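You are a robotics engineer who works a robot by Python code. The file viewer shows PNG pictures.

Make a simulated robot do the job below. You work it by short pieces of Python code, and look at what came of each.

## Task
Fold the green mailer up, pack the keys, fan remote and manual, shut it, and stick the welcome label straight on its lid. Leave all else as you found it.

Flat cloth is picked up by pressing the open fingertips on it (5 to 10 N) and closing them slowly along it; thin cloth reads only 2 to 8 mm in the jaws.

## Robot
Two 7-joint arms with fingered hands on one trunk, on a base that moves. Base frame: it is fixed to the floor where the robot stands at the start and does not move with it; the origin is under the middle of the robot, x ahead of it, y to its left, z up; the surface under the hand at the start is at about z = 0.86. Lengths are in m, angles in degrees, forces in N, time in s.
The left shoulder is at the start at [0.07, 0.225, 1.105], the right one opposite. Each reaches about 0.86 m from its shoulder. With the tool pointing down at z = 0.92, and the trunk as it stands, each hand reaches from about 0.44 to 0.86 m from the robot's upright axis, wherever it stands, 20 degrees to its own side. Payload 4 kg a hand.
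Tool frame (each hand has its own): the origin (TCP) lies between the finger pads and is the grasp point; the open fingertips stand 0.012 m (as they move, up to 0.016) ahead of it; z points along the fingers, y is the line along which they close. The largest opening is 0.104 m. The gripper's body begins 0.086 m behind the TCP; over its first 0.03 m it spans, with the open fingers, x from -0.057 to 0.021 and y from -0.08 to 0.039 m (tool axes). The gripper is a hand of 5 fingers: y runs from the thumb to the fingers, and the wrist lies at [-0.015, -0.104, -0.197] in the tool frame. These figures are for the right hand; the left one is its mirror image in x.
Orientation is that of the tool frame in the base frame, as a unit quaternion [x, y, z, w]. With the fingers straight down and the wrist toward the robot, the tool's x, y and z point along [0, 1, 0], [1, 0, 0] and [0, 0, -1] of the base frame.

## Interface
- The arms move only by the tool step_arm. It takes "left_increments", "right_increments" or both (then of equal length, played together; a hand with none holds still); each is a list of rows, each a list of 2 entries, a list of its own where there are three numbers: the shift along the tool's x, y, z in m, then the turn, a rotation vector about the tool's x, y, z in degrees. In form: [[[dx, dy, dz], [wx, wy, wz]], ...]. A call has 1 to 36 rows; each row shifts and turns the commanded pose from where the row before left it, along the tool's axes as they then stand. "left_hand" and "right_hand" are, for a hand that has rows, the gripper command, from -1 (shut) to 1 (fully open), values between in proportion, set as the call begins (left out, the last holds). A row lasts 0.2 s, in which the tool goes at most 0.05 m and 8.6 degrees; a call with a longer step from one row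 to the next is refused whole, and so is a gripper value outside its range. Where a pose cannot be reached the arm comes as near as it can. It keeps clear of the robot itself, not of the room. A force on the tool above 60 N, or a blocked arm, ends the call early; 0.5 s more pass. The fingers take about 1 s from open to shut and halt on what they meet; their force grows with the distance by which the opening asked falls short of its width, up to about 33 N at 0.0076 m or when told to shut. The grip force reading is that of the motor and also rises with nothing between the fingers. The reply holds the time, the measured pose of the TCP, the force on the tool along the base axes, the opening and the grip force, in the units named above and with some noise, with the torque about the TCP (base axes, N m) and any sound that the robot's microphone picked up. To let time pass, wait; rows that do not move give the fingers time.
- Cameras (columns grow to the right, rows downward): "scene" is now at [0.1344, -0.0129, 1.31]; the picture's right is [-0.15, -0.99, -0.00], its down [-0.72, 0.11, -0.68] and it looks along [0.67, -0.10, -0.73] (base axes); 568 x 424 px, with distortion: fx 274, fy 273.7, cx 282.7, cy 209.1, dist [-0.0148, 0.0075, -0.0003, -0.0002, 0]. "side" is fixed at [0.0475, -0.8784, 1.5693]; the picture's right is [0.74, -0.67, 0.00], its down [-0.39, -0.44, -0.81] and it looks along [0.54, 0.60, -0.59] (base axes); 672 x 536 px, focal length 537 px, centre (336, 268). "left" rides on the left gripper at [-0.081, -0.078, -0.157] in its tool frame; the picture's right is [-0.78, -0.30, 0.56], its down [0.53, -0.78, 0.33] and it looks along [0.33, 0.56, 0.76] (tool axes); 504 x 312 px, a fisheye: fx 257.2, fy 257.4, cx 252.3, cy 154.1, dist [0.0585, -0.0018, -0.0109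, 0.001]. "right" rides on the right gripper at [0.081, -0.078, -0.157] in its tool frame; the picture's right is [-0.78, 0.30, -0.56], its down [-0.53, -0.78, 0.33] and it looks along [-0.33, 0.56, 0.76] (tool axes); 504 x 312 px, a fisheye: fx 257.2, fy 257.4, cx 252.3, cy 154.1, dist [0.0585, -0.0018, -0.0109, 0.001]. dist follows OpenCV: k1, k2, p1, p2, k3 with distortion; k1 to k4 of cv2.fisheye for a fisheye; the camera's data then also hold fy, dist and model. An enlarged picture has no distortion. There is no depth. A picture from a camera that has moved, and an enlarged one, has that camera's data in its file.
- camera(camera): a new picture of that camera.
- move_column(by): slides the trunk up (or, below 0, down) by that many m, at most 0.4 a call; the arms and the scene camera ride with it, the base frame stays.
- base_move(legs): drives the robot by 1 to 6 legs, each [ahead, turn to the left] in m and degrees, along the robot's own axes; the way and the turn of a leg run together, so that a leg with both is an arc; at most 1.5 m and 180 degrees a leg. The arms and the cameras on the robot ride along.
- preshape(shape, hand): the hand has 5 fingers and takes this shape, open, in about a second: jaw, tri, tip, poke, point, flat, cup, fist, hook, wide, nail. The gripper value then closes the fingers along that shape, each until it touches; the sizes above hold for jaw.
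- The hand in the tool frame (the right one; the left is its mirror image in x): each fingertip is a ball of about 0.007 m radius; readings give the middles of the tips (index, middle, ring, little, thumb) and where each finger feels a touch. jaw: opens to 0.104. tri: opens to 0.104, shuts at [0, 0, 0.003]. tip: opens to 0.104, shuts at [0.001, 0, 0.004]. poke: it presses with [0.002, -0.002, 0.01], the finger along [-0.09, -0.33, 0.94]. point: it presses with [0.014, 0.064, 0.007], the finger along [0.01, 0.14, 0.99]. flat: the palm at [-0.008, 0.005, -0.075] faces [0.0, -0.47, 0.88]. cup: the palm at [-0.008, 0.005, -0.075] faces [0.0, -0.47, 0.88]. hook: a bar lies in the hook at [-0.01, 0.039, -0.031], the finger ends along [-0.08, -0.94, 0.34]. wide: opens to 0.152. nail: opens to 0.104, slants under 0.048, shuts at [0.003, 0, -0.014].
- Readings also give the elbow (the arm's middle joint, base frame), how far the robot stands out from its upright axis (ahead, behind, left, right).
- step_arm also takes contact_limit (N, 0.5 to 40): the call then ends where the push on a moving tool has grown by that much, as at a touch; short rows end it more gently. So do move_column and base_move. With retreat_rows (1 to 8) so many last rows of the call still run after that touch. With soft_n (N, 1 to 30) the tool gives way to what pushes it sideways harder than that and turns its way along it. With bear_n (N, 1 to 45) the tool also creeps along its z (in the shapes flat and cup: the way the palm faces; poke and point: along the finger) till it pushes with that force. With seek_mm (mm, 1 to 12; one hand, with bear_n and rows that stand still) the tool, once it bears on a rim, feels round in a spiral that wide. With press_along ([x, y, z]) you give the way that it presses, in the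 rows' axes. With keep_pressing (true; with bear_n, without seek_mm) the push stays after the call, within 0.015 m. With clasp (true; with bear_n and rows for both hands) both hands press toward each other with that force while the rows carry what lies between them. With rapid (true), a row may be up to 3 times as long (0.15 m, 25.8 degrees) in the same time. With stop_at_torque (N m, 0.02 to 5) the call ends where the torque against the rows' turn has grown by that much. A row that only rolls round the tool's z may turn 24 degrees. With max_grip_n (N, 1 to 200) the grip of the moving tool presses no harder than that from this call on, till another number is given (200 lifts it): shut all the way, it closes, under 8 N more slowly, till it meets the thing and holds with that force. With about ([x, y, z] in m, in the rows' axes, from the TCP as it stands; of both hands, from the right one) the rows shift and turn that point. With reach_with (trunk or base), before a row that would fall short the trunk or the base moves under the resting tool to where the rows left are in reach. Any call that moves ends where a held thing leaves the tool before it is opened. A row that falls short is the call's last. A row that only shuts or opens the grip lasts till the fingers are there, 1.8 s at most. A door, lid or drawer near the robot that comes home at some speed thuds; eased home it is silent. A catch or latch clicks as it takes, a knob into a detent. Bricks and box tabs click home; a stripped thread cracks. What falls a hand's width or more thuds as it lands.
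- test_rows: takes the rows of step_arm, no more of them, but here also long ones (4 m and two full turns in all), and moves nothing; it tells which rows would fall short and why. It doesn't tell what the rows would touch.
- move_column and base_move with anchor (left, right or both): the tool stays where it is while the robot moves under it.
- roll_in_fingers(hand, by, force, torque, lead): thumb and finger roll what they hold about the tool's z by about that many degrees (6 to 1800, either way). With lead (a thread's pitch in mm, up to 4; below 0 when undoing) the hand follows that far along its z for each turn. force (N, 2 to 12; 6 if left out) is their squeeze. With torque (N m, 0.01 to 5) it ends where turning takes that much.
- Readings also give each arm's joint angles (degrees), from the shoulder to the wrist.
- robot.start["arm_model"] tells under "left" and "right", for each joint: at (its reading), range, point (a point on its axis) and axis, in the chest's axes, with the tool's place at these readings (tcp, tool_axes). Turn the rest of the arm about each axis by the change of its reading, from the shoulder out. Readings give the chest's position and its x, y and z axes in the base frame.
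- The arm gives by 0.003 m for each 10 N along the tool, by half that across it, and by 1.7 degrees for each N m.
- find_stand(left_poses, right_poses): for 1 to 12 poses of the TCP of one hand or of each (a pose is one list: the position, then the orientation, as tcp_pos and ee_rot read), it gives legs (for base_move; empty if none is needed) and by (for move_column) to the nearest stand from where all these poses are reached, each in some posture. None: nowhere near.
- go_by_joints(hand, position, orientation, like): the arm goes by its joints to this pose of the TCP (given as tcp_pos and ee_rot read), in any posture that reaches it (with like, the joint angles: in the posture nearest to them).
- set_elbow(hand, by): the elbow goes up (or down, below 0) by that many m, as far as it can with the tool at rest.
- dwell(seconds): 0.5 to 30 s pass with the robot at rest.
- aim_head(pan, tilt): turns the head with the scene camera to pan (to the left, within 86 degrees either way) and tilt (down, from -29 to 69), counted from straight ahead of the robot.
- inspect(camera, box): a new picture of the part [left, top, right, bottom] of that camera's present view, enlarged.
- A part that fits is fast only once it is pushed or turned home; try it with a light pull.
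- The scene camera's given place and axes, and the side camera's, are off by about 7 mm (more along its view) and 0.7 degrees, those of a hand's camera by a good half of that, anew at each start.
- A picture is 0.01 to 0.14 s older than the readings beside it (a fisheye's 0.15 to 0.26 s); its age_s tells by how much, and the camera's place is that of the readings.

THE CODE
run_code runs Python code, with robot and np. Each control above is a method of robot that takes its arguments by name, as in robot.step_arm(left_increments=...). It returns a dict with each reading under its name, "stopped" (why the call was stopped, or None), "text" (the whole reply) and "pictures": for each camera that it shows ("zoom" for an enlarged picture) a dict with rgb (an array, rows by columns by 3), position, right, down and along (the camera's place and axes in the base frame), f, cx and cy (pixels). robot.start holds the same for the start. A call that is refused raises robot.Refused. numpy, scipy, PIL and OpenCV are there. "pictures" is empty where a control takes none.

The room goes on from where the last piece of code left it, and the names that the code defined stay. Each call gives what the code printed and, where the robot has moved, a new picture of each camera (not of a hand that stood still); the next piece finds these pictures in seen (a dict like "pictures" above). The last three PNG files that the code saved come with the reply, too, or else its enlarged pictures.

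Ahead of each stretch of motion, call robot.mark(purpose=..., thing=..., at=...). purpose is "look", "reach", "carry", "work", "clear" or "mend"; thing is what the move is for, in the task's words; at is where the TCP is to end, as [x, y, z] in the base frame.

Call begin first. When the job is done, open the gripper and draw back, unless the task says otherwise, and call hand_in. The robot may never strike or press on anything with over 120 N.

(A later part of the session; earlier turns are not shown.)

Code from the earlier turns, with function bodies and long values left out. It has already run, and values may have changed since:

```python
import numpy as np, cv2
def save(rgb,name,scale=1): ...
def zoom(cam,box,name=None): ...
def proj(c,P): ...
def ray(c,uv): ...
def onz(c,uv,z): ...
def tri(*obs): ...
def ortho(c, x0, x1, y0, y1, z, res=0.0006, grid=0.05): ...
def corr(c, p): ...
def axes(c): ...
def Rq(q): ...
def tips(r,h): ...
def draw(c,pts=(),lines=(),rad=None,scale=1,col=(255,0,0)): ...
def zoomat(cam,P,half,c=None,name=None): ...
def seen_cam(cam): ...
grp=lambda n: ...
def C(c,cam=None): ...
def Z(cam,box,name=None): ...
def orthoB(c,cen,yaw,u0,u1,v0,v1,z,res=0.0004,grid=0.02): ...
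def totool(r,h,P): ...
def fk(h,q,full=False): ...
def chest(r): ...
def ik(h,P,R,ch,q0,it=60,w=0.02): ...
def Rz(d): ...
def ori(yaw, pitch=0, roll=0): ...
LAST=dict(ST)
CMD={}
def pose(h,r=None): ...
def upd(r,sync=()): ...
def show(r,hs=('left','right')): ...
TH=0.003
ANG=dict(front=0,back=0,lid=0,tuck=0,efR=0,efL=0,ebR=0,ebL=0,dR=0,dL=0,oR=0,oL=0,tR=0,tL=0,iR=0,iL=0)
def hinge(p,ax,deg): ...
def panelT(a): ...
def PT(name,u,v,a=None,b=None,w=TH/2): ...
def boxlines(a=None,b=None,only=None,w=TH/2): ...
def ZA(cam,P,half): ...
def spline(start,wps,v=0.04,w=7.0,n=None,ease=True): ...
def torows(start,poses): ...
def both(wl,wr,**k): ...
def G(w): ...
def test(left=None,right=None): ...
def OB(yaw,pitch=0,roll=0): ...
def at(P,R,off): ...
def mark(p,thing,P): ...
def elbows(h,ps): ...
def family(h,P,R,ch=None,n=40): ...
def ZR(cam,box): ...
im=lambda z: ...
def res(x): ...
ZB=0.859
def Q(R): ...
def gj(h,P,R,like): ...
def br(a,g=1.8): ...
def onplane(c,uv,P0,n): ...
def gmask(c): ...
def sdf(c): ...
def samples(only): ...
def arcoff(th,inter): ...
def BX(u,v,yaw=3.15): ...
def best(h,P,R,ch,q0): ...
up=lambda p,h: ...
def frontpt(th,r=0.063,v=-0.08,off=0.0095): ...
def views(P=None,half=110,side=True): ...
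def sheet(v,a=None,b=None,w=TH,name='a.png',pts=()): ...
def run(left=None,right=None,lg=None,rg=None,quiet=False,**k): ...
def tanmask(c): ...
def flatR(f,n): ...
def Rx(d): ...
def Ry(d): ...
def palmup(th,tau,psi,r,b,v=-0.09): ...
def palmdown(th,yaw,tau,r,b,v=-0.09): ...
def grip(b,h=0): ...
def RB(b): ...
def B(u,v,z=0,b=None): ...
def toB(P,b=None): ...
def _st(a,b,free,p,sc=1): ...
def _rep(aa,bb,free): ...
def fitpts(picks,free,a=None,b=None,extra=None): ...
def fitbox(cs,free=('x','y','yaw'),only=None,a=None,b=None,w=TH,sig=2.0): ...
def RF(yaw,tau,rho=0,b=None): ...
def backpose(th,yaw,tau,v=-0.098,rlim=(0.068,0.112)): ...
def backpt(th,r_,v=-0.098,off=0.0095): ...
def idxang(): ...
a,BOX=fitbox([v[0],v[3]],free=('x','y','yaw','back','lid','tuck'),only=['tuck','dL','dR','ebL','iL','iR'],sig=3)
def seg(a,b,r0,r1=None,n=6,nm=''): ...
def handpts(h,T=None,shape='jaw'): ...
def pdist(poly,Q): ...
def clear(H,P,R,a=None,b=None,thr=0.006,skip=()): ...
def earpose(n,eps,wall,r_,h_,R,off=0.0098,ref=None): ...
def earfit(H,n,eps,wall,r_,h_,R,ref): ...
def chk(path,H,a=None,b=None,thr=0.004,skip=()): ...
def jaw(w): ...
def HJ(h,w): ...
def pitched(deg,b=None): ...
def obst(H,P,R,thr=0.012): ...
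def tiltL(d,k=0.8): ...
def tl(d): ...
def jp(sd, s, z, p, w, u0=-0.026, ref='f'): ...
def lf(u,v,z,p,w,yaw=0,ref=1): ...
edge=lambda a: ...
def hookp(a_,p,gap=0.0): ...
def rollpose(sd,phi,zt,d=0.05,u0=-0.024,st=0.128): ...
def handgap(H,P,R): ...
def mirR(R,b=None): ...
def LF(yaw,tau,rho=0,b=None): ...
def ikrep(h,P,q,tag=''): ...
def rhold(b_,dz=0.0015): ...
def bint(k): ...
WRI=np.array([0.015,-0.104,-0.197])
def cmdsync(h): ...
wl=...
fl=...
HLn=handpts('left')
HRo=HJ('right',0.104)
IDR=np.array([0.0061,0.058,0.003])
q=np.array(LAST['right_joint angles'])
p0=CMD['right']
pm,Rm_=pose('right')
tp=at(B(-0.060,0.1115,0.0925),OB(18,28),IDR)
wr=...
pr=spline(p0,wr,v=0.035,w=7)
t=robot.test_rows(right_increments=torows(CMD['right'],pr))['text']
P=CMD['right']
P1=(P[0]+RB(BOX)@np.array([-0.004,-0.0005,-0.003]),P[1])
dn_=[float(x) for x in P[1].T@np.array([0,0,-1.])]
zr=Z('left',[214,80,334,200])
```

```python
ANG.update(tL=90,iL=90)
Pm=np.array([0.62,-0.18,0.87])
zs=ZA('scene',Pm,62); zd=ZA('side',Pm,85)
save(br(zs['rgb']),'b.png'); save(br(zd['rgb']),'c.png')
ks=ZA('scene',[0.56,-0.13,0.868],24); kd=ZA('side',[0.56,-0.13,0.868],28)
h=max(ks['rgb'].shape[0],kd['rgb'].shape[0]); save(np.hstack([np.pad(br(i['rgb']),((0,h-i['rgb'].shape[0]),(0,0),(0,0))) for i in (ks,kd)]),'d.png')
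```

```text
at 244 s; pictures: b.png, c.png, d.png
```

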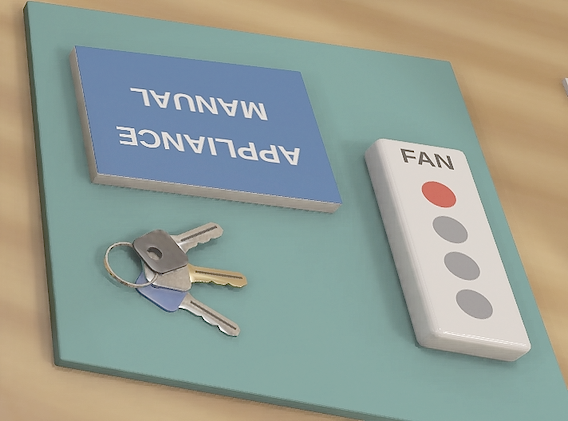

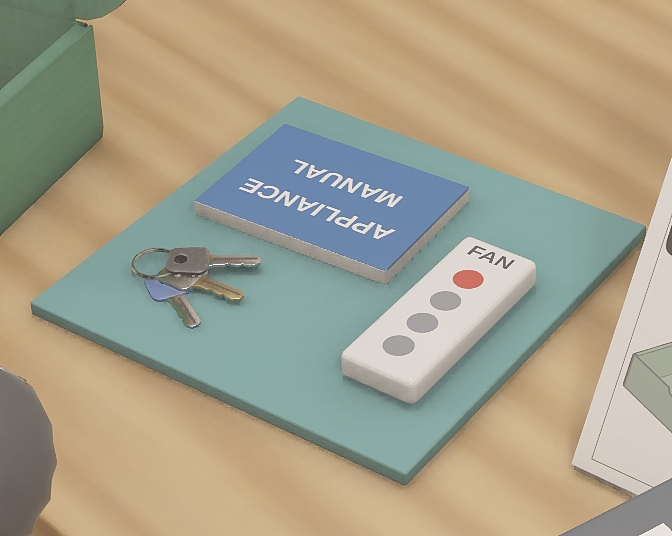

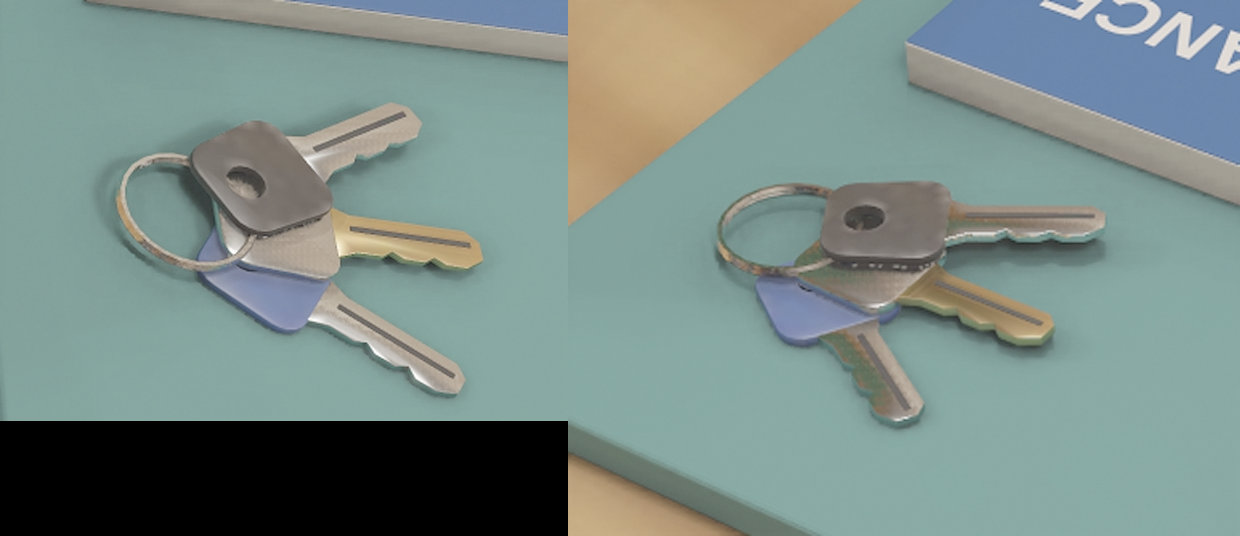

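```python
def T2(n,c1,u1,c2,u2):
    t=tri((c1,u1),(c2,u2)); print(n,np.round(t[0],4),t[1]); return t[0]
MAT=[T2('mat',zs,a_,zd,b_) for a_,b_ in (((24,1),(298,96)),((56,357),(31,302)),((448,61),(646,226)))]
MAN=np.array([T2('man',zs,a_,zd,b_) for a_,b_ in (((75,45),(285,124)),((99,173),(195,202)),((342,204),(386,270)),((300,71),(469,187)))])
T2('man bottom',zs,(92,183),zd,(195,215)); T2('man bottom',zs,(334,213),zd,(386,283))
RB_=np.array([T2('rem btn',zs,a_,zd,b_) for a_,b_ in (((439,194),(469,279)),((450,229),(446,301)),((462,266),(422,323)),((474,304),(398,345)))])
o=568
for n,u1,u2 in (('hole',(246,181),(863-o,217)),('tip top',(418,115),(1104-o,217)),('tip mid',(481,251),(1053-o,328)),('tip blue',(461,385),(910-o,420)),('blue corner',(292,328),(798-o,340)),('grey c1',(262,122),(945-o,185)),('grey c2',(330,204),(940-o,254)),('grey c3',(255,232),(825-o,250)),('grey c4',(192,158),(833-o,186))):
    T2(n,ks,u1,kd,u2)
om=ortho(zs,[0.50,0.78],[-0.34,-0.02],0.878) if False else None
```

```text
mat [ 0.7166 -0.0266  0.8648] [0.0004, 0.0004]
mat [ 0.4848 -0.086   0.8653] [0.0, 0.0]
mat [ 0.7763 -0.2595  0.865 ] [0.0001, 0.0001]
man [ 0.6818 -0.0582  0.8765] [0.0003, 0.0003]
man [ 0.5957 -0.0849  0.8766] [0.0005, 0.0005]
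man [ 0.6325 -0.2034  0.8764] [0.0004, 0.0004]
man [ 0.7181 -0.1772  0.8763] [0.0002, 0.0002]
man bottom [ 0.5951 -0.0847  0.8677] [0.0004, 0.0004]
man bottom [ 0.6321 -0.2037  0.8681] [0.0003, 0.0003]
rem btn [ 0.654  -0.2454  0.8837] [0.0, 0.0]
rem btn [ 0.6329 -0.2506  0.8836] [0.0002, 0.0002]
rem btn [ 0.6114 -0.2559  0.8839] [0.0002, 0.0002]
rem btn [ 0.5904 -0.261   0.8842] [0.0001, 0.0001]
hole [ 0.5595 -0.119   0.8744] [0.0003, 0.0003]
tip top [ 0.5909 -0.1484  0.8746] [0.0, 0.0]
tip mid [ 0.5664 -0.1642  0.8713] [0.0003, 0.0003]
tip blue [ 0.5351 -0.1644  0.8685] [0.0003, 0.0003]
blue corner [ 0.5339 -0.1334  0.8684] [0.0001, 0.0001]
grey c1 [ 0.5765 -0.1204  0.8734] [0.0001, 0.0001]
grey c2 [ 0.5636 -0.1354  0.8727] [0.0004, 0.0004]
grey c3 [ 0.5486 -0.1222  0.8743] [0.0001, 0.0001]
grey c4 [ 0.5605 -0.1084  0.8746] [0.0, 0.0]
at 244 s; pictures: none, as the robot has not moved
```

```python
o1=ortho(kd,0.515,0.61,-0.18,-0.08,0.872,res=0.0002,grid=0.02); o2=ortho(ks,0.515,0.61,-0.18,-0.08,0.872,res=0.0002,grid=0.02)
save(br(np.hstack([o1,o2])),'b.png')
o1=ortho(zd,0.55,0.72,-0.31,-0.19,0.8838,res=0.0003,grid=0.02); o2=ortho(zs,0.55,0.72,-0.31,-0.19,0.8838,res=0.0003,grid=0.02)
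save(br(np.hstack([o1,o2])),'c.png')
zf=Z('side',[495,325,625,425]); zl=Z('side',[325,320,455,440]); h=max(zf['rgb'].shape[0],zl['rgb'].shape[0])
save(np.hstack([np.pad(i['rgb'],((0,h-i['rgb'].shape[0]),(0,0),(0,0))) for i in (zf,zl)]),'d.png')
```

```text
at 244 s; pictures: b.png, c.png, d.png
```

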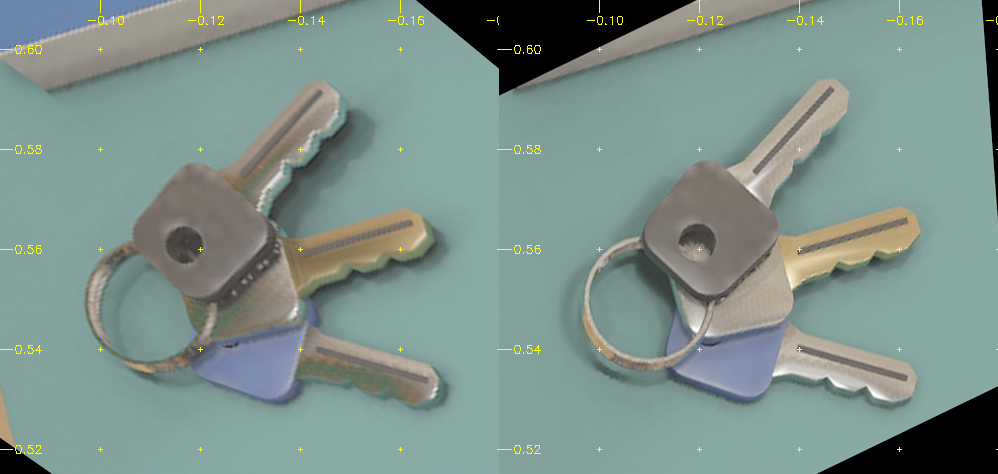

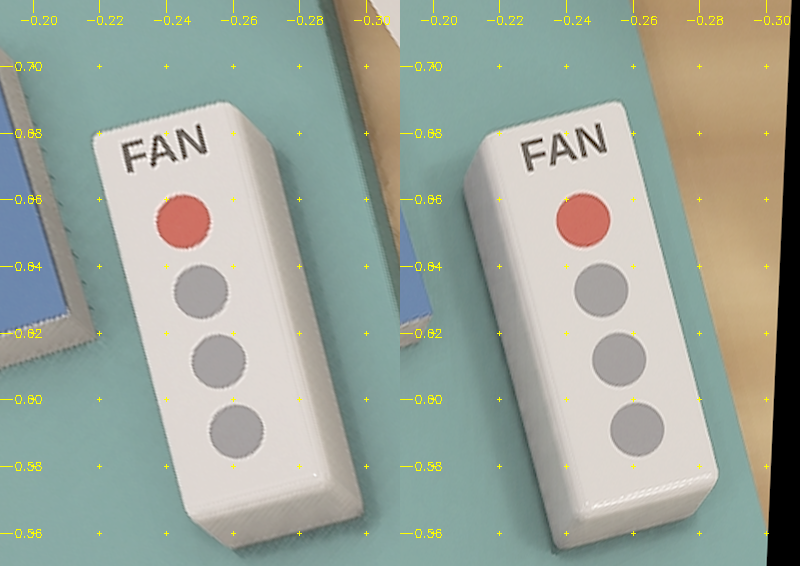

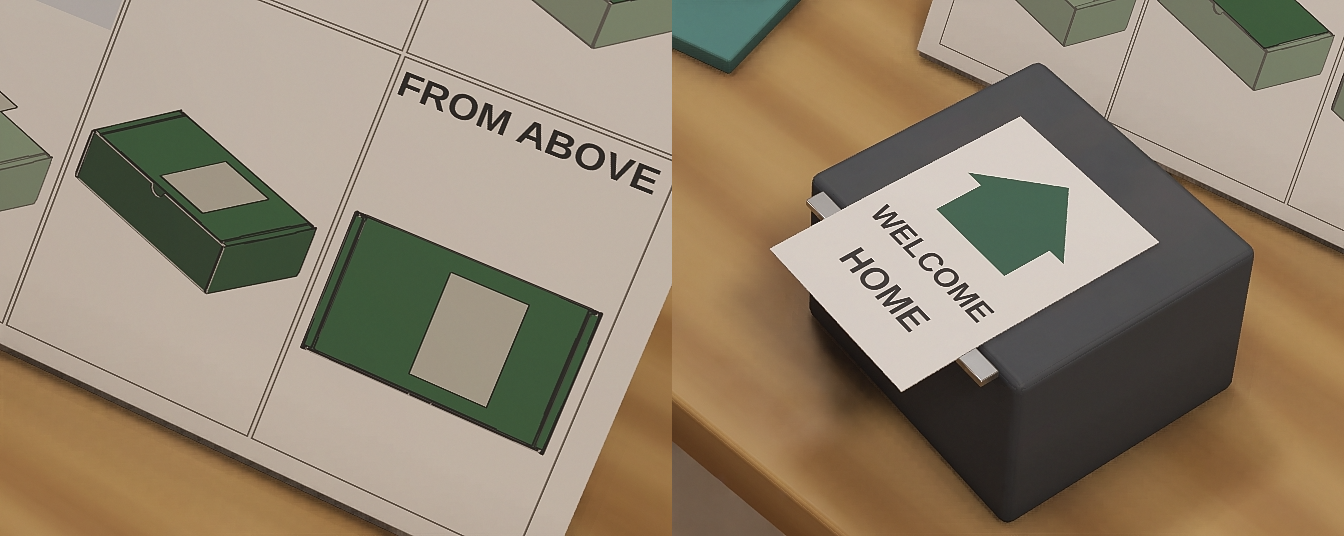

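```python
Hm=cv2.getPerspectiveTransform(np.float32([(356,211),(602,313),(543,455),(301,347)]),np.float32([(0.079,0.120),(0.079,-0.120),(-0.079,-0.120),(-0.079,0.120)]))
LABT=cv2.perspectiveTransform(np.float32([[(451,272),(530,305),(487,407),(410,374)]]),Hm)[0]; print(np.round(LABT,4),LABT.mean(0))
v=views(B(0.0,0.0,0.06),120)
a,b=fitbox([v[0],v[3]],free=('x','y','yaw','back','lid'),only=('front','oR','tR','lid','tuck','dL','dR','back'))
BOX.update(c=b['c'],yaw=b['yaw']); ANG.update(a); BOX0=dict(BOX)
cmdsync('left'); cmdsync('right')
pL,RL=pose('left'); gL_=toB(pL); gLR=Rz(-BOX['yaw'])@RL; CMD['left']=(CMD['left'][0],RL)
BN=dict(c=np.array([0.513,0.125,ZB]),yaw=12.0)
def lhold(b_,dz=0.0015): return (B(*gL_,b=b_)+[0,0,dz],Rz(b_['yaw'])@gLR)
KEY=np.array([0.552,-0.1225]); kpre=(np.array([*KEY,0.925]),ori(22,0))
p0=CMD['right']; pm=pose('right')[0]
wr=[(pm+[0,0,0.022],p0[1]),(np.array([0.385,0.085,0.975]),ori(38,20)),(np.array([0.45,-0.02,0.99]),ori(31,9)),(np.array([0.535,-0.112,0.965]),ori(23,1)),kpre]
pr=spline(p0,wr,v=0.035,w=6); N=len(pr); print(N)
ks=[0,0,0,0]+list((1-np.cos(np.pi*np.arange(1,8)/7))/2)+[1]*(N-11)
pl=[lhold(bint(k)) for k in ks]
HR=HLn
for i,(P,k) in enumerate(zip(pr,ks)):
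    WR=pl[i][0]+HLn[0]@pl[i][1].T; print(i,np.round(P[0],3),clear(HRo,*P,ANG,bint(k),thr=0.03),handgap(HRo,*P) if i<6 else '')
print(robot.test_rows(left_increments=torows(CMD['left'],pl),right_increments=torows(CMD['right'],pr))['text'][:300])
```

```text
[[ 0.058   0.0172]
 [ 0.0581 -0.0594]
 [-0.057  -0.0587]
 [-0.058   0.0166]] [ 0.00026618 -0.0210975 ]
fit {'back': 86.6, 'lid': 2.6} [0.4873 0.1031 0.859 ] {'yaw': 22.71} inliers 0.56
left cmd-meas mm [ -0.8   0.7 -10.1] deg [-0.2  1.9 -0.4]
right cmd-meas mm [  0.3  -2.1 -11.4] deg [-2.6  1.8 -0.4]
15
0 [0.353 0.145 0.911] {'front': ('idx', 7.1), 'efL': ('idx', -4.6), 'oL': ('idx', -3.5), 'tL': ('idx', -8.0), 'iL': ('idx', -8.0)} ('ring', 'idxP', np.float64(8.9))
1 [0.353 0.146 0.935] {'front': ('idx', 22.6), 'efL': ('idx', 18.3), 'oL': ('idx', 15.4), 'tL': ('idx', 13.5), 'iL': ('idx', 15.0)} ('ring', 'idxP', np.float64(5.0))
2 [0.361 0.129 0.955] {} ('mid', 'idxP', np.float64(7.8))
3 [0.377 0.1   0.97 ] {} ('idx', 'idxP', np.float64(22.9))
4 [0.392 0.073 0.978] {} ('idx', 'idxP', np.float64(48.1))
5 [0.407 0.047 0.983] {} ('idx', 'idxP', np.float64(79.4))
6 [0.423 0.02  0.987] {} 
7 [ 0.44  -0.006  0.99 ] {} 
8 [ 0.458 -0.03   0.99 ] {} 
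9 [ 0.48  -0.056  0.987] {} 
10 [ 0.502 -0.081  0.981] {} 
11 [ 0.523 -0.102  0.973] {} 
12 [ 0.539 -0.115  0.961] {} 
13 [ 0.549 -0.121  0.937] {} 
14 [ 0.552 -0.123  0.925] {} 
right hand would fall short: row 5, 6, 7 (row 5: joint 4 at its end (1 is at the shoulder); short by 0.016 m and 2.0 degrees; another posture of the arm reaches the last pose; with reach_with the robot looks for a place from which the rows are in reach)
left fingertips at the last pose, as now bent
at 244 s; pictures: scene, side, 733_zoom.png, 737_zoom.png
```

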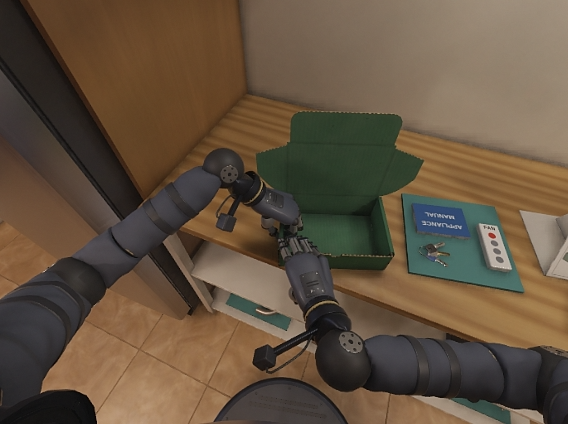

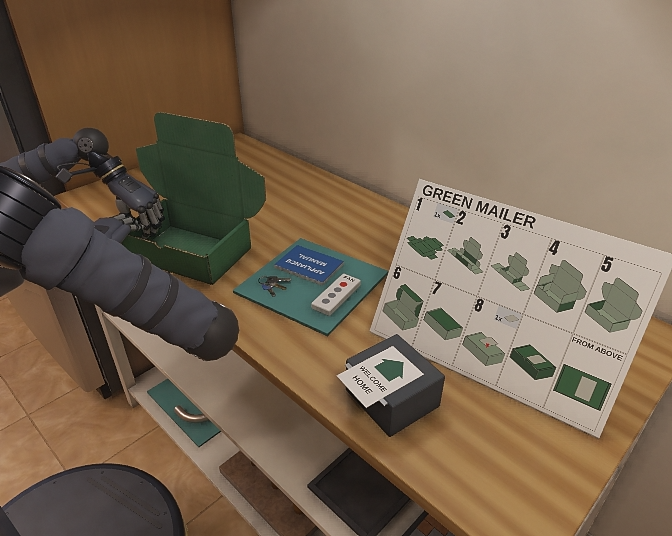

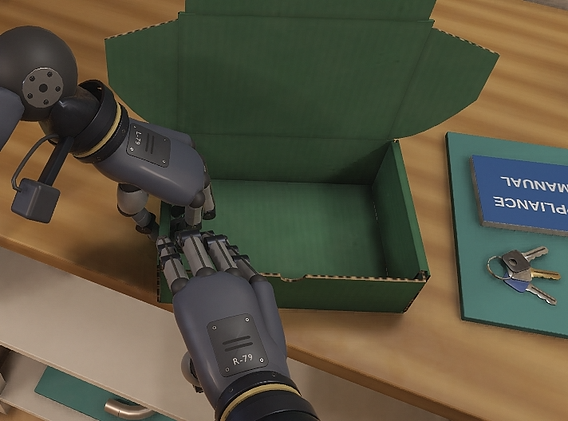

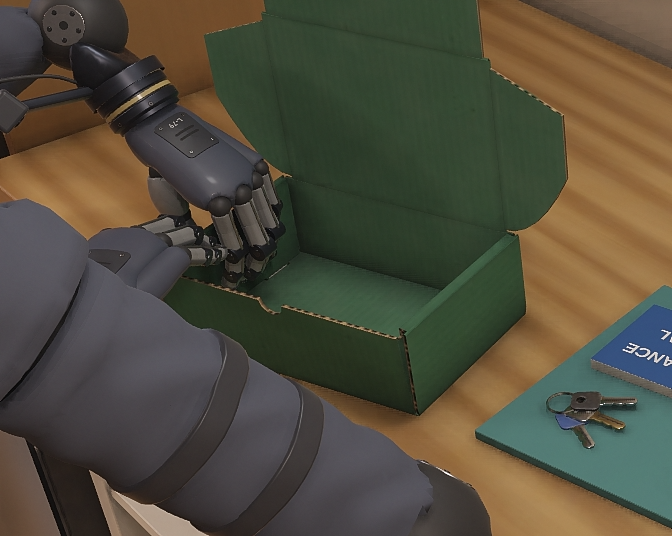

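```python
wr=[(pm+RB(BOX)@np.array([-0.006,0,0.022]),p0[1]),(np.array([0.395,0.085,0.965]),ori(39,19)),(np.array([0.475,-0.01,0.972]),ori(33,7)),(np.array([0.54,-0.110,0.958]),ori(24,1)),kpre]
pr=spline(p0,wr,v=0.035,w=6); N=len(pr); print(N)
ks=[0,0,0,0,0]+list((1-np.cos(np.pi*np.arange(1,8)/7))/2)+[1]*(N-12)
pl=[lhold(bint(k)) for k in ks]; mn=99
for i,(P,k) in enumerate(zip(pr,ks)):
    WR=pl[i][0]+HLn[0]@pl[i][1].T; c=clear(HRo,*P,ANG,bint(k),thr=0.025); print(i,np.round(P[0],3),c,handgap(HRo,*P) if i<6 else '')
    if i>1 and c: mn=min(mn,min(x[1] for x in c.values()))
t=robot.test_rows(left_increments=torows(CMD['left'],pl),right_increments=torows(CMD['right'],pr))['text']; print(t[:200],mn)
if t.startswith('every') and mn>10:
    mark('reach','keys',[*KEY,0.879])
    r=run(left=pl,right=pr,rg=G(0.058))
    BOX.update(BN); v=views(B(0.0,0.0,0.06),120)
    a,b=fitbox([v[0],v[3]],free=('x','y','yaw'),only=('front','oR','tR','lid','tuck','dL','dR','back'))
    sheet(v,a,b)
    zr=ZA('right',[0.555,-0.13,0.872],60); save(br(zr['rgb']),'b.png')
```

```text
15
0 [0.35  0.144 0.911] {'front': ('idx', 4.2), 'efL': ('idx', -4.7), 'oL': ('idx', -3.3), 'tL': ('idx', -8.0), 'iL': ('idx', -8.0)} ('ring', 'idxP', np.float64(12.2))
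1 [0.347 0.143 0.933] {'front': ('idx', 18.2), 'efL': ('idx', 16.9), 'oL': ('idx', 14.2), 'tL': ('idx', 12.3), 'iL': ('idx', 13.8)} ('ring', 'idxP', np.float64(11.0))
2 [0.358 0.13  0.949] {} ('mid', 'idxP', np.float64(8.6))
3 [0.38  0.103 0.961] {} ('idx', 'idxP', np.float64(14.2))
4 [0.4   0.079 0.966] {} ('idx', 'idxP', np.float64(37.3))
5 [0.419 0.057 0.968] {} ('idx', 'midP', np.float64(64.1))
6 [0.439 0.034 0.97 ] {} 
7 [0.459 0.011 0.972] {} 
8 [ 0.477 -0.012  0.972] {} 
9 [ 0.495 -0.039  0.971] {} 
10 [ 0.512 -0.068  0.968] {} 
11 [ 0.528 -0.093  0.964] {} 
12 [ 0.541 -0.111  0.957] {} 
13 [ 0.549 -0.12   0.937] {} 
14 [ 0.552 -0.122  0.925] {} 
every row is in reach
left fingertips at the last pose, as now bent (base frame): [[0.475, 0.225, 0.89], [0.488, 0.226, 0.892], [0.504, 0.229, 0.894], [0.518, 0.234, 0.906], [0.475, 0.243, 0.892]]
rig 99
left err mm [ 1.4 -0.7 -0.2] deg 0.9 box [0.0402 0.1241 0.0343]
right err mm [ 4.5 -0.4 -3.7] deg 0.8 box [-0.0234 -0.2351  0.0623]
t 247.4 stopped: None
   left_tcp_pos: [0.4765, 0.2331, 0.8933]
   left_ee_rot: [0.995, 0.101, -0.005, 0.0]
   left_wrist_force: [0.2, -0.5, 2.6]
   left_moment: [-0.01, 0.05, -0.07]
   left_gripper_width: 0.0078
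   left_grasp_force: 28.1
   left_fingertips: [[-0.0014, 0.0117, 0.0043], [0.0108, 0.0105, 0.0022], [0.027, 0.0102, -0.0001], [0.0423, 0.0078, -0.0113], [0.0005, -0.0079, 0.0015]]
   left_touch: [[-0.0005, 0.0072, 0.0036], [0.0102, 0.0058, 0.0024], [0.0269, 0.0042, -0.0015], [0.0423, 0.0031, -0.0121], [0.0012, -0.0033, 0.0013]]
   left_joint angles: [45.7, 24.6, -44.1, 83.2, 78.2, -84.0, -57.1]
   left_elbow: [0.1813, 0.4246, 1.03]
   right_tcp_pos: [0.5565, -0.1229, 0.9213]
   right_ee_rot: [0.559, 0.829, 0.005, -0.005]
   right_wrist_force: [-0.4, 1.0, 0.2]
   right_moment: [0.0, -0.01, 0.0]
   right_gripper_width: 0.0602
   right_grasp_force: 0.0
   right_fingertips: [[0.0054, 0.0369, 0.0033], [-0.0109, 0.0351, 0.0041], [-0.0278, 0.0378, 0.0001], [-0.0422, 0.0381, -0.0125], [0.0001, -0.0373, 0.0036]]
   right_joint angles: [42.7, 69.2, -58.3, 121.1, 42.1, -60.4, 52.0]
   right_elbow: [0.3207, -0.4516, 1.1422]
   left joints allow a turn about the tool's z of: [130.0, -140.0]
   right joints allow a turn about the tool's z of: [120.0, -210.0]
fit {} [0.5228 0.1255 0.859 ] {'yaw': 15.76} inliers 0.54
at 247 s; pictures: scene, right, left, side, a.png, b.png
```

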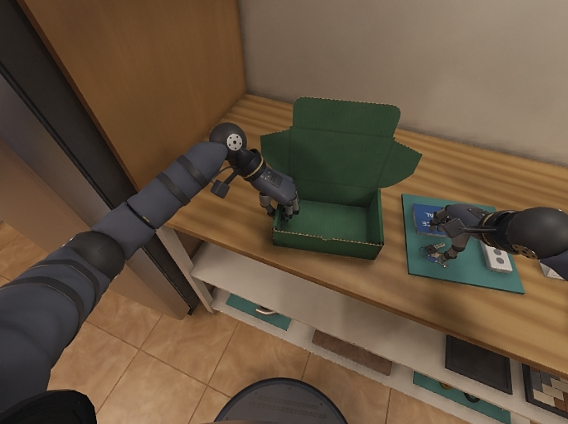

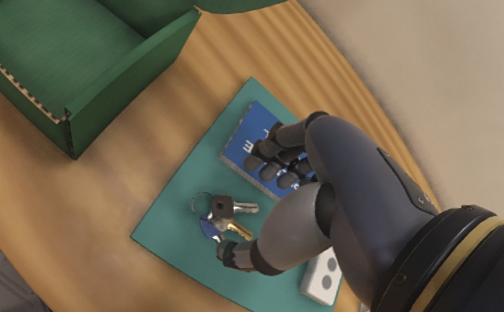

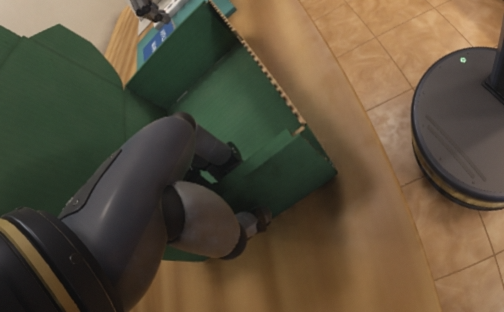

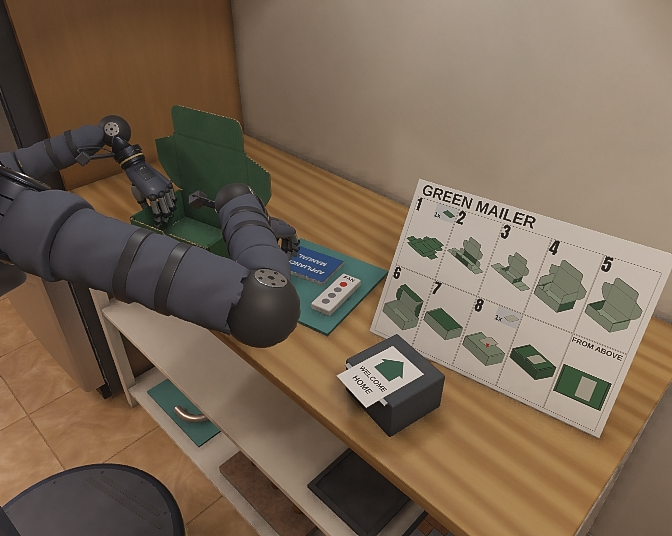

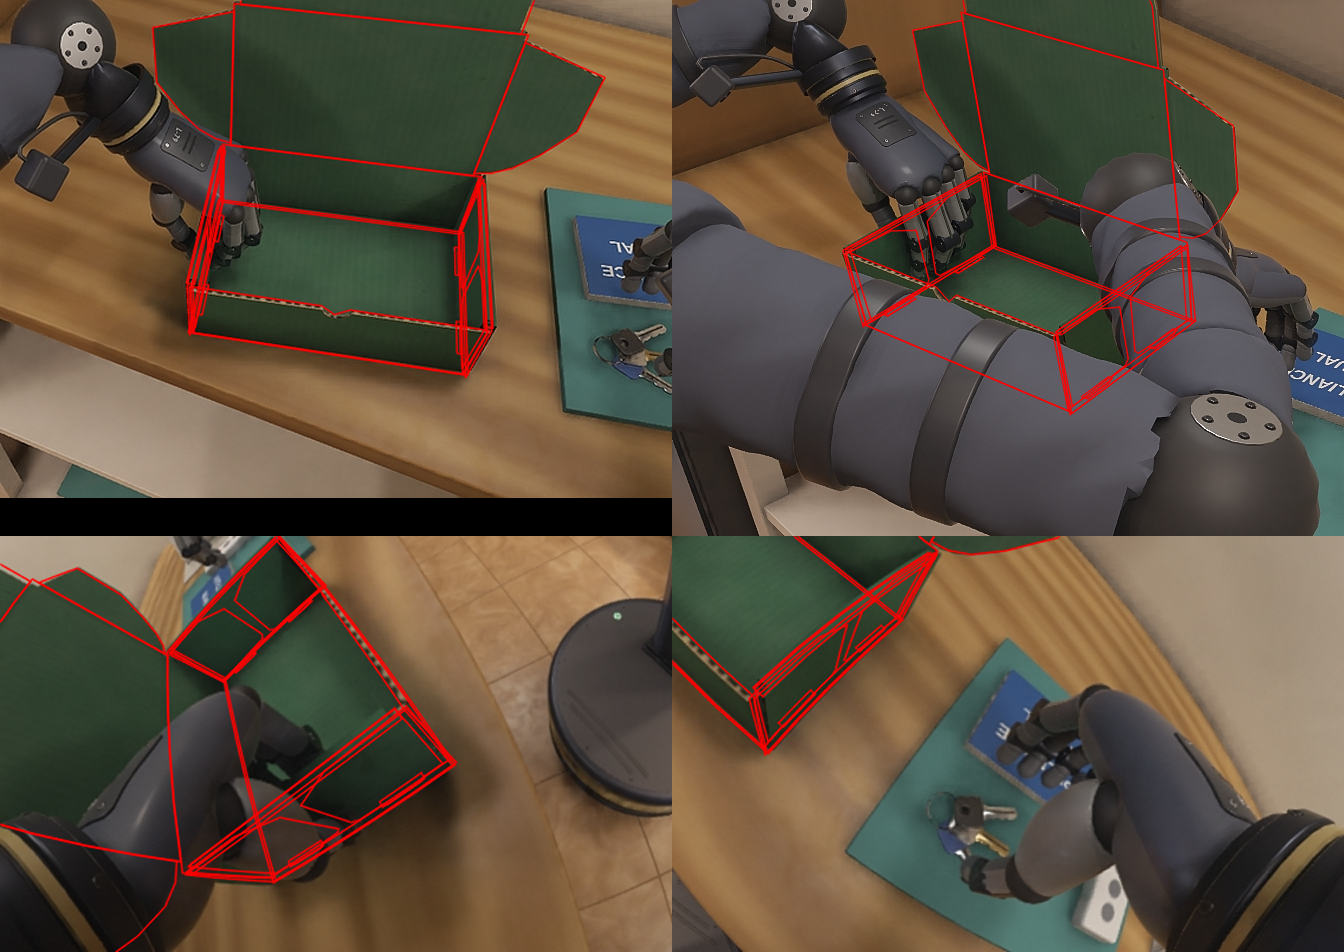

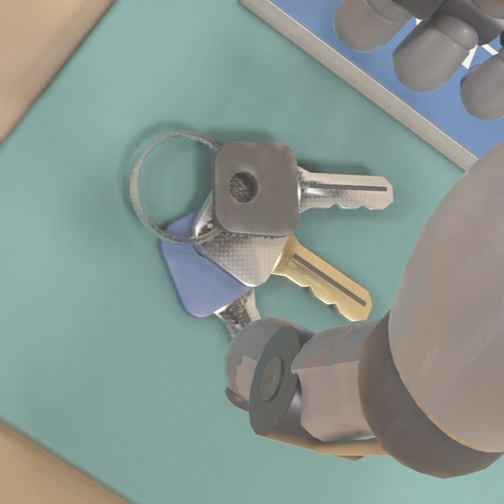

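```python
BOX.update(c=b['c'],yaw=b['yaw'])
for n,u,z in (('hole',(243,186),0.8745),('blue',(190,314),0.869),('tip',(391,192),0.8746),('grey c1',(292,148),0.8745)): print(n,np.round(onz(zr,u,z),4))
print('tri hole',tri((zr,(243,186)),(kd,(863-568,217)),(ks,(246,181))))
WF=0.04; HL4=HJ('left',WF); HR4=HJ('right',WF); IDL4=jaw(WF)[0]*[-1,1,1]; IDR4=jaw(WF)[0]
def flapfit(sd,e,a_,w_,yaw,p,H,ref,A=None):
    n='dL' if sd>0 else 'dR'; A=dict(A or ANG); A[n]=e; R=OB(-sd*yaw,p)
    for off in np.arange(0.0095,0.04,0.0005):
        P=at(PT(n,0.153+a_,sd*(0.108+w_),A,w=TH/2-off),R,ref); c=clear(H,*P,A,thr=0.02)
        if c.get(n,('',9))[1]>=-0.2: break
    return P,A,c
FLP=[(0,0.060,0.047,76,45),(25,0.060,0.047,76,45),(55,0.064,0.048,74,45),(90,0.075,0.050,62,45),(125,0.080,0.052,42,45),(148,0.082,0.052,27,45),(164,0.082,0.052,16,45)]
ch=chest(LAST); q=np.array(LAST['left_joint angles']); fl=[]
for e,a_,w_,y,p in FLP:
    P,A,c=flapfit(1,e,a_,w_,y,p,HL4,IDL4); fl.append(P); q=ikrep('left',P,q,str(e)); print('     ',np.round(toB(P[0]+P[1]@IDL4),3),c)
lready=at(B(0.085,0.192,0.140),OB(-76,45),IDL4)
CMD['left']=pose('left'); CMD['right']=pose('right'); pL,RL=CMD['left']
wl=[(pL+[0,0,0.02],RL),(pL+RB(BOX)@np.array([0,0.004,0.07]),OB(-88,6)),at(B(0.02,0.155,0.145),OB(-80,30),IDL4),at(B(0.055,0.190,0.143),OB(-76,43),IDL4),lready]
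pl=spline(CMD['left'],wl,v=0.03,w=7); print(len(pl))
for i,P in enumerate(pl): print(i,np.round(P[0]+P[1]@WRI,2),clear(HL4,*P,thr=0.012))
print(robot.test_rows(left_increments=torows(CMD['left'],pl))['text'][:200])
```

```text
hole [ 0.558  -0.1178  0.8745]
blue [ 0.5309 -0.1307  0.869 ]
tip [ 0.5889 -0.1465  0.8746]
grey c1 [ 0.5746 -0.1198  0.8745]
Traceback (most recent call last):
  File "code135", line 3, in <module>
    print('tri hole',tri((zr,(243,186)),(kd,(863-568,217)),(ks,(246,181))))
                     ~~~^^^^^^^^^^^^^^^^^^^^^^^^^^^^^^^^^^^^^^^^^^^^^^^^^^
  File "code4", line 30, in tri
    o,d=ray(c,uv);M=np.eye(3)-np.outer(d,d);A+=M;b+=M@o;R.append((o,M))
        ~~~^^^^^^
  File "code4", line 17, in ray
    fx=c.get('f',c.get('fx')); fy=c.get('fy',fx); dist=c.get('dist')
       ^^^^^
AttributeError: 'list' object has no attribute 'get'
at 247 s; pictures: none, as the robot has not moved
```

```python
WF=0.04; HL4=HJ('left',WF); HR4=HJ('right',WF); IDL4=jaw(WF)[0]*[-1,1,1]; IDR4=jaw(WF)[0]
def flapfit(sd,e,a_,w_,yaw,p,H,ref,A=None):
    n='dL' if sd>0 else 'dR'; A=dict(A or ANG); A[n]=e; R=OB(-sd*yaw,p)
    for off in np.arange(0.0095,0.04,0.0005):
        P=at(PT(n,0.153+a_,sd*(0.108+w_),A,w=TH/2-off),R,ref); c=clear(H,*P,A,thr=0.02)
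        if c.get(n,('',9))[1]>=-0.2: break
    return P,A,c
FLP=[(0,0.060,0.047,76,45),(25,0.060,0.047,76,45),(55,0.064,0.048,74,45),(90,0.075,0.050,62,45),(125,0.080,0.052,42,45),(148,0.082,0.052,27,45),(164,0.082,0.052,16,45)]
ch=chest(LAST); q=np.array(LAST['left_joint angles']); fl=[]
for e,a_,w_,y,p in FLP:
    P,A,c=flapfit(1,e,a_,w_,y,p,HL4,IDL4); fl.append(P); q=ikrep('left',P,q,str(e)); print('     ',np.round(toB(P[0]+P[1]@IDL4),3),c)
lready=at(B(0.085,0.192,0.140),OB(-76,45),IDL4)
CMD['left']=pose('left'); CMD['right']=pose('right'); pL,RL=CMD['left']
wl=[(pL+[0,0,0.02],RL),(pL+RB(BOX)@np.array([0,0.004,0.07]),OB(-88,6)),at(B(0.02,0.155,0.145),OB(-80,30),IDL4),at(B(0.055,0.190,0.143),OB(-76,43),IDL4),lready]
pl=spline(CMD['left'],wl,v=0.03,w=7); print(len(pl))
for i,P in enumerate(pl): print(i,np.round(P[0]+P[1]@WRI,2),clear(HL4,*P,thr=0.012))
print(robot.test_rows(left_increments=torows(CMD['left'],pl))['text'][:200])
```

```text
0 [0.572 0.324 0.98 ] e 0.0 0.0 [ 45  20 -14  54 104 -80 -82] elb [0.19 0.41 1.03] wr [0.48 0.52 1.05]
      [0.101 0.155 0.138] {'dL': ('idxP', -0.1)}
25 [0.544 0.316 0.98 ] e 0.0 0.0 [ 38  22 -12  65 105 -79 -77] elb [0.16 0.41 1.01] wr [0.45 0.51 1.05]
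      [0.071 0.155 0.138] {'dL': ('idx', -0.2)}
55 [0.524 0.298 0.985] e 0.0 0.0 [ 32  23 -11  76 103 -74 -72] elb [0.13 0.41 0.99] wr [0.42 0.49 1.05]
      [0.048 0.143 0.142] {'dL': ('idx', 0.0)}
90 [0.511 0.267 0.996] e 0.0 0.0 [ 22  24 -11  96  93 -58 -57] elb [0.08 0.4  0.96] wr [0.37 0.43 1.06]
      [0.032 0.118 0.154] {'dL': ('idx', 0.0)}
125 [0.515 0.232 1.001] e 0.0 0.0 [ 14  24 -18 113  56 -38 -23] elb [0.05 0.38 0.94] wr [0.33 0.34 1.07]
      [0.034 0.086 0.158] {'lid': ('ring', 17.9), 'dL': ('idx', 0.0)}
148 [0.529 0.215 1.003] e 0.0 0.0 [ 11  14 -23 118  16 -40   4] elb [0.05 0.33 0.92] wr [0.32 0.27 1.07]
      [0.046 0.069 0.16 ] {'lid': ('ring', 12.6), 'dL': ('idx', 0.0)}
164 [0.541 0.206 1.003] e 0.0 0.0 [ 13  11 -30 117 -11 -44  26] elb [0.07 0.31 0.92] wr [0.33 0.22 1.07]
      [0.058 0.061 0.16 ] {'lid': ('ring', 7.1), 'dL': ('mid', 0.2)}
12
0 [0.47 0.34 1.1 ] {}
1 [0.47 0.34 1.12] {}
2 [0.46 0.35 1.14] {}
3 [0.45 0.37 1.15] {}
4 [0.44 0.4  1.14] {}
5 [0.43 0.43 1.14] {}
6 [0.43 0.46 1.12] {}
7 [0.42 0.49 1.11] {'dL': ('lit', 4.0)}
8 [0.42 0.51 1.08] {'dL': ('ring', 8.1)}
9 [0.43 0.54 1.06] {}
10 [0.44 0.54 1.05] {}
11 [0.45 0.55 1.05] {'dL': ('idx', 11.2)}
every row is in reach
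left fingertips at the last pose, as now bent (base frame): [[0.55, 0.346, 0.988], [0.559, 0.354, 0.988], [0.572, 0.364, 0.99], [0.58, 0.379, 0.997], [0.544, 0.361, 0.976]]
at 247 s; pictures: scene, side
```

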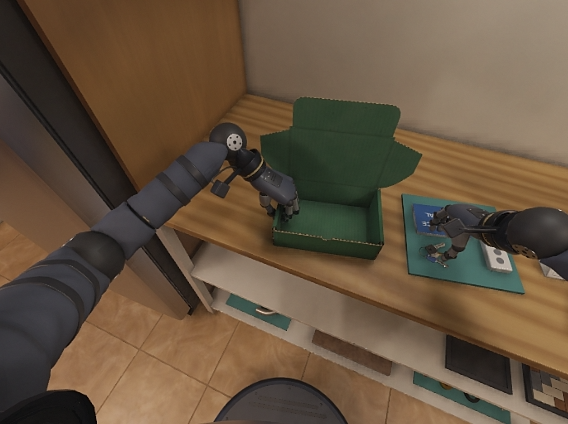

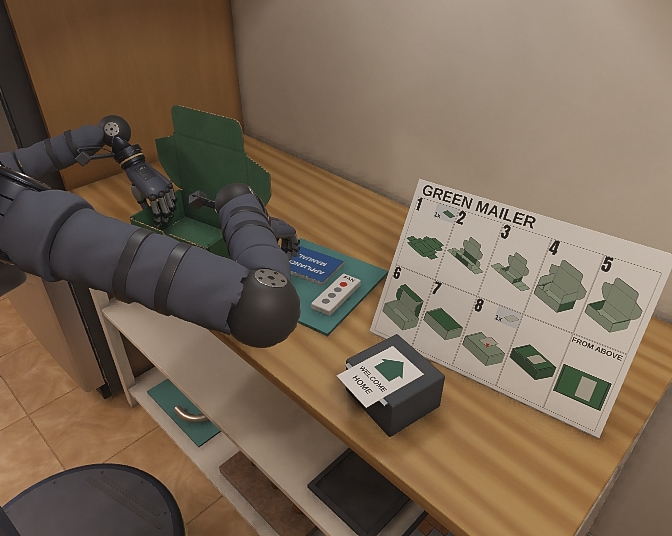

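```python
KEY=np.array([0.551,-0.1215]); lready=at(B(0.066,0.195,0.140),OB(-76,45),IDL4)
wl=[(pL+[0,0,0.012],RL),(pL+RB(BOX)@np.array([0,0.004,0.07]),OB(-88,6)),at(B(0.004,0.160,0.145),OB(-80,30),IDL4),at(B(0.036,0.194,0.143),OB(-76,43),IDL4),lready]
pl=[CMD['left']]+spline(CMD['left'],wl,v=0.03,w=7); chk(pl[3:],HL4,thr=0.01)
kd_=(np.array([*KEY,0.8835]),ori(22,0))
pr=spline(CMD['right'],[(np.array([*KEY,0.905]),ori(22,0)),kd_],n=6); pr+=[pr[-1]]*(len(pl)-len(pr))
mark('reach','keys',[*KEY,0.879])
r=run(left=pl,right=pr,lg=G(WF))
zr=ZA('right',[0.555,-0.13,0.872],75); save(br(draw(zr,tips(LAST,'right'),rad=0.007)),'b.png')
zs=ZA('scene',[0.555,-0.13,0.872],30); save(br(draw(zs,tips(LAST,'right'),rad=0.007)),'c.png')
print(np.round(tips(LAST,'right'),4))
```

```text
left err mm [-1.2  1.8  0.1] deg 0.2 box [0.0659 0.2195 0.1236]
right err mm [-4.1 -0.1  0.8] deg 0.3 box [-0.0439 -0.2443  0.0253]
t 251.2 stopped: None
   left_tcp_pos: [0.5266, 0.3546, 0.9826]
   left_ee_rot: [0.893, 0.238, 0.098, 0.368]
   left_wrist_force: [0.2, -0.2, 0.0]
   left_moment: [0.01, 0.0, 0.0]
   left_gripper_width: 0.0399
   left_grasp_force: 0.1
   left_fingertips: [[-0.0062, 0.0275, 0.003], [0.0108, 0.0272, 0.0043], [0.0275, 0.0277, -0.0001], [0.0423, 0.03, -0.0119], [0.0, -0.0284, 0.0034]]
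   left_joint angles: [38.7, 27.2, -12.9, 63.7, 109.6, -80.8, -78.9]
   left_elbow: [0.1454, 0.4365, 1.0153]
   right_tcp_pos: [0.5469, -0.1216, 0.8843]
   right_ee_rot: [0.559, 0.829, 0.001, 0.002]
   right_wrist_force: [0.0, 0.3, -0.9]
   right_moment: [-0.03, -0.03, 0.04]
   right_gripper_width: 0.0602
   right_grasp_force: 0.1
   right_fingertips: [[0.0054, 0.0369, 0.0033], [-0.0109, 0.0351, 0.0041], [-0.0278, 0.0378, 0.0001], [-0.0422, 0.0381, -0.0125], [0.0001, -0.0373, 0.0036]]
   right_joint angles: [40.7, 68.1, -62.8, 120.2, 35.1, -57.7, 55.9]
   right_elbow: [0.3226, -0.4485, 1.1352]
   left joints allow a turn about the tool's z of: [90.0, -240.0]
   right joints allow a turn about the tool's z of: [120.0, -210.0]
[[ 0.5791 -0.1028  0.8811]
 [ 0.5835 -0.1185  0.8804]
 [ 0.5924 -0.1332  0.8844]
 [ 0.598  -0.1464  0.897 ]
 [ 0.5123 -0.1355  0.8806]]
at 251 s; pictures: scene, right, left, side, b.png, c.png
```

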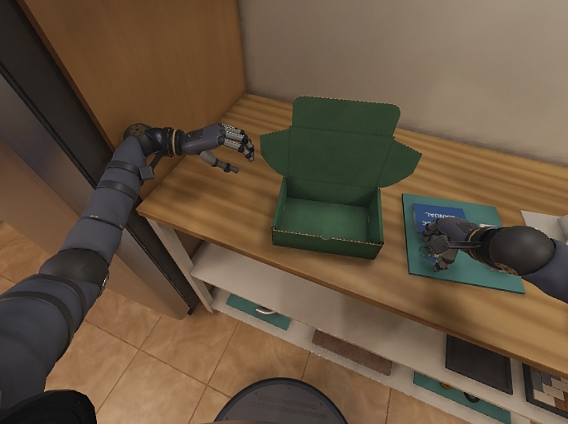

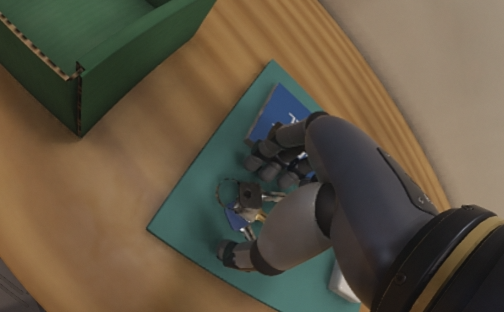

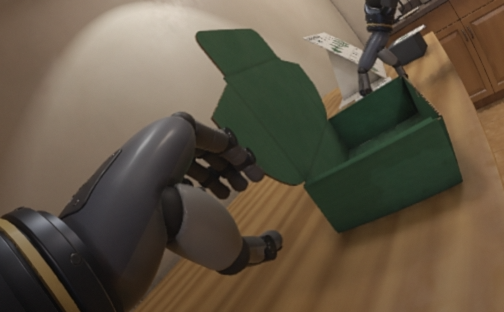

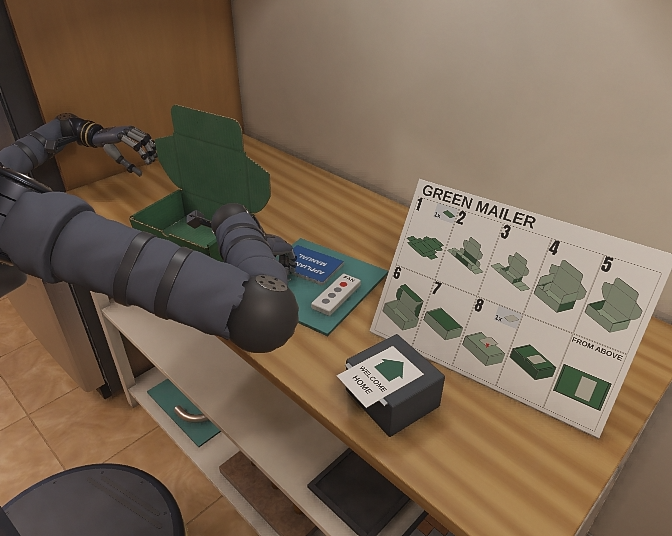

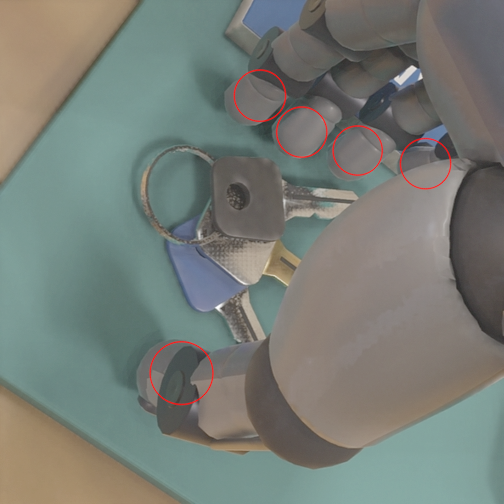

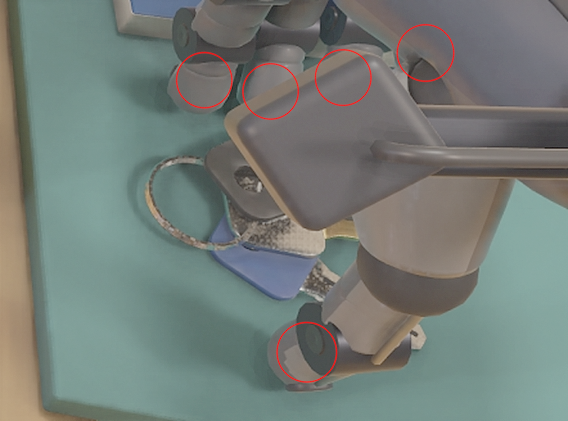

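```python
CMD['right']=pose('right')
P=(np.array([0.5505,-0.1215,0.8815]),ori(22,0))
r=run(right=[P]*4,bear_n=3)
print(np.round(tips(LAST,'right'),4))
r=run(right=[CMD['right']]*6,rg=-1,max_grip_n=12,bear_n=2)
zr=ZA('right',[0.555,-0.13,0.872],75); save(br(draw(zr,tips(LAST,'right'),rad=0.007)),'b.png')
print(np.round(tips(LAST,'right'),4))
```

```text
right err mm [ 1.6  1.7 -1.5] deg 0.2 box [-0.0384 -0.244   0.021 ]
t 252.5 stopped: None
   right_tcp_pos: [0.5521, -0.1198, 0.88]
   right_ee_rot: [0.558, 0.83, -0.001, 0.0]
   right_wrist_force: [-0.6, 0.8, 3.1]
   right_mean force: [-0.17, -0.19, 2.62]
   right_moment: [0.03, -0.1, 0.01]
   right_gripper_width: 0.0566
   right_grasp_force: 0.1
   right_fingertips: [[0.0062, 0.0365, 0.0033], [-0.0109, 0.0351, 0.0041], [-0.0278, 0.0378, 0.0001], [-0.0422, 0.0381, -0.0125], [0.0001, -0.0373, 0.0036]]
   right_touch: [-, [-0.0082, 0.0352, 0.0123], -, -, -]
   right_joint angles: [40.8, 67.4, -62.9, 119.0, 35.4, -57.5, 55.2]
   right_elbow: [0.3206, -0.4455, 1.1293]
   right joints allow a turn about the tool's z of: [120.0, -210.0]
[[ 0.5836 -0.1003  0.8766]
 [ 0.5887 -0.1167  0.8759]
 [ 0.5976 -0.1313  0.8799]
 [ 0.6033 -0.1445  0.8925]
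 [ 0.5175 -0.1338  0.8765]]
right err mm [-1.7 -1.5  1.7] deg 0.3 box [-0.0403 -0.2452  0.0219]
t 254.4 stopped: None
   right_tcp_pos: [0.5506, -0.1215, 0.8809]
   right_ee_rot: [0.559, 0.829, -0.003, 0.001]
   right_wrist_force: [-0.3, 0.1, 3.2]
   right_mean force: [0.01, 0.06, 2.53]
   right_moment: [0.0, -0.01, -0.01]
   right_gripper_width: 0.0331
   right_grasp_force: 11.6
   right_fingertips: [[0.0059, 0.0221, 0.0037], [-0.011, 0.0274, 0.0041], [-0.0278, 0.022, -0.0001], [-0.0426, 0.022, -0.0116], [0.0, -0.0242, 0.0029]]
   right_touch: [[0.0051, 0.0166, 0.006], [-0.0107, 0.0229, 0.007], [-0.0285, 0.0195, 0.0049], -, [-0.0025, -0.0251, 0.0105]]
   right_joint angles: [41.0, 67.4, -62.8, 119.0, 35.8, -57.8, 55.0]
   right_elbow: [0.324, -0.4468, 1.1296]
   right joints allow a turn about the tool's z of: [120.0, -210.0]
[[ 0.5689 -0.1078  0.8771]
 [ 0.5801 -0.1215  0.8767]
 [ 0.5814 -0.139   0.8811]
 [ 0.587  -0.1527  0.8926]
 [ 0.5282 -0.1306  0.8781]]
at 254 s; pictures: scene, right, side, b.png
```

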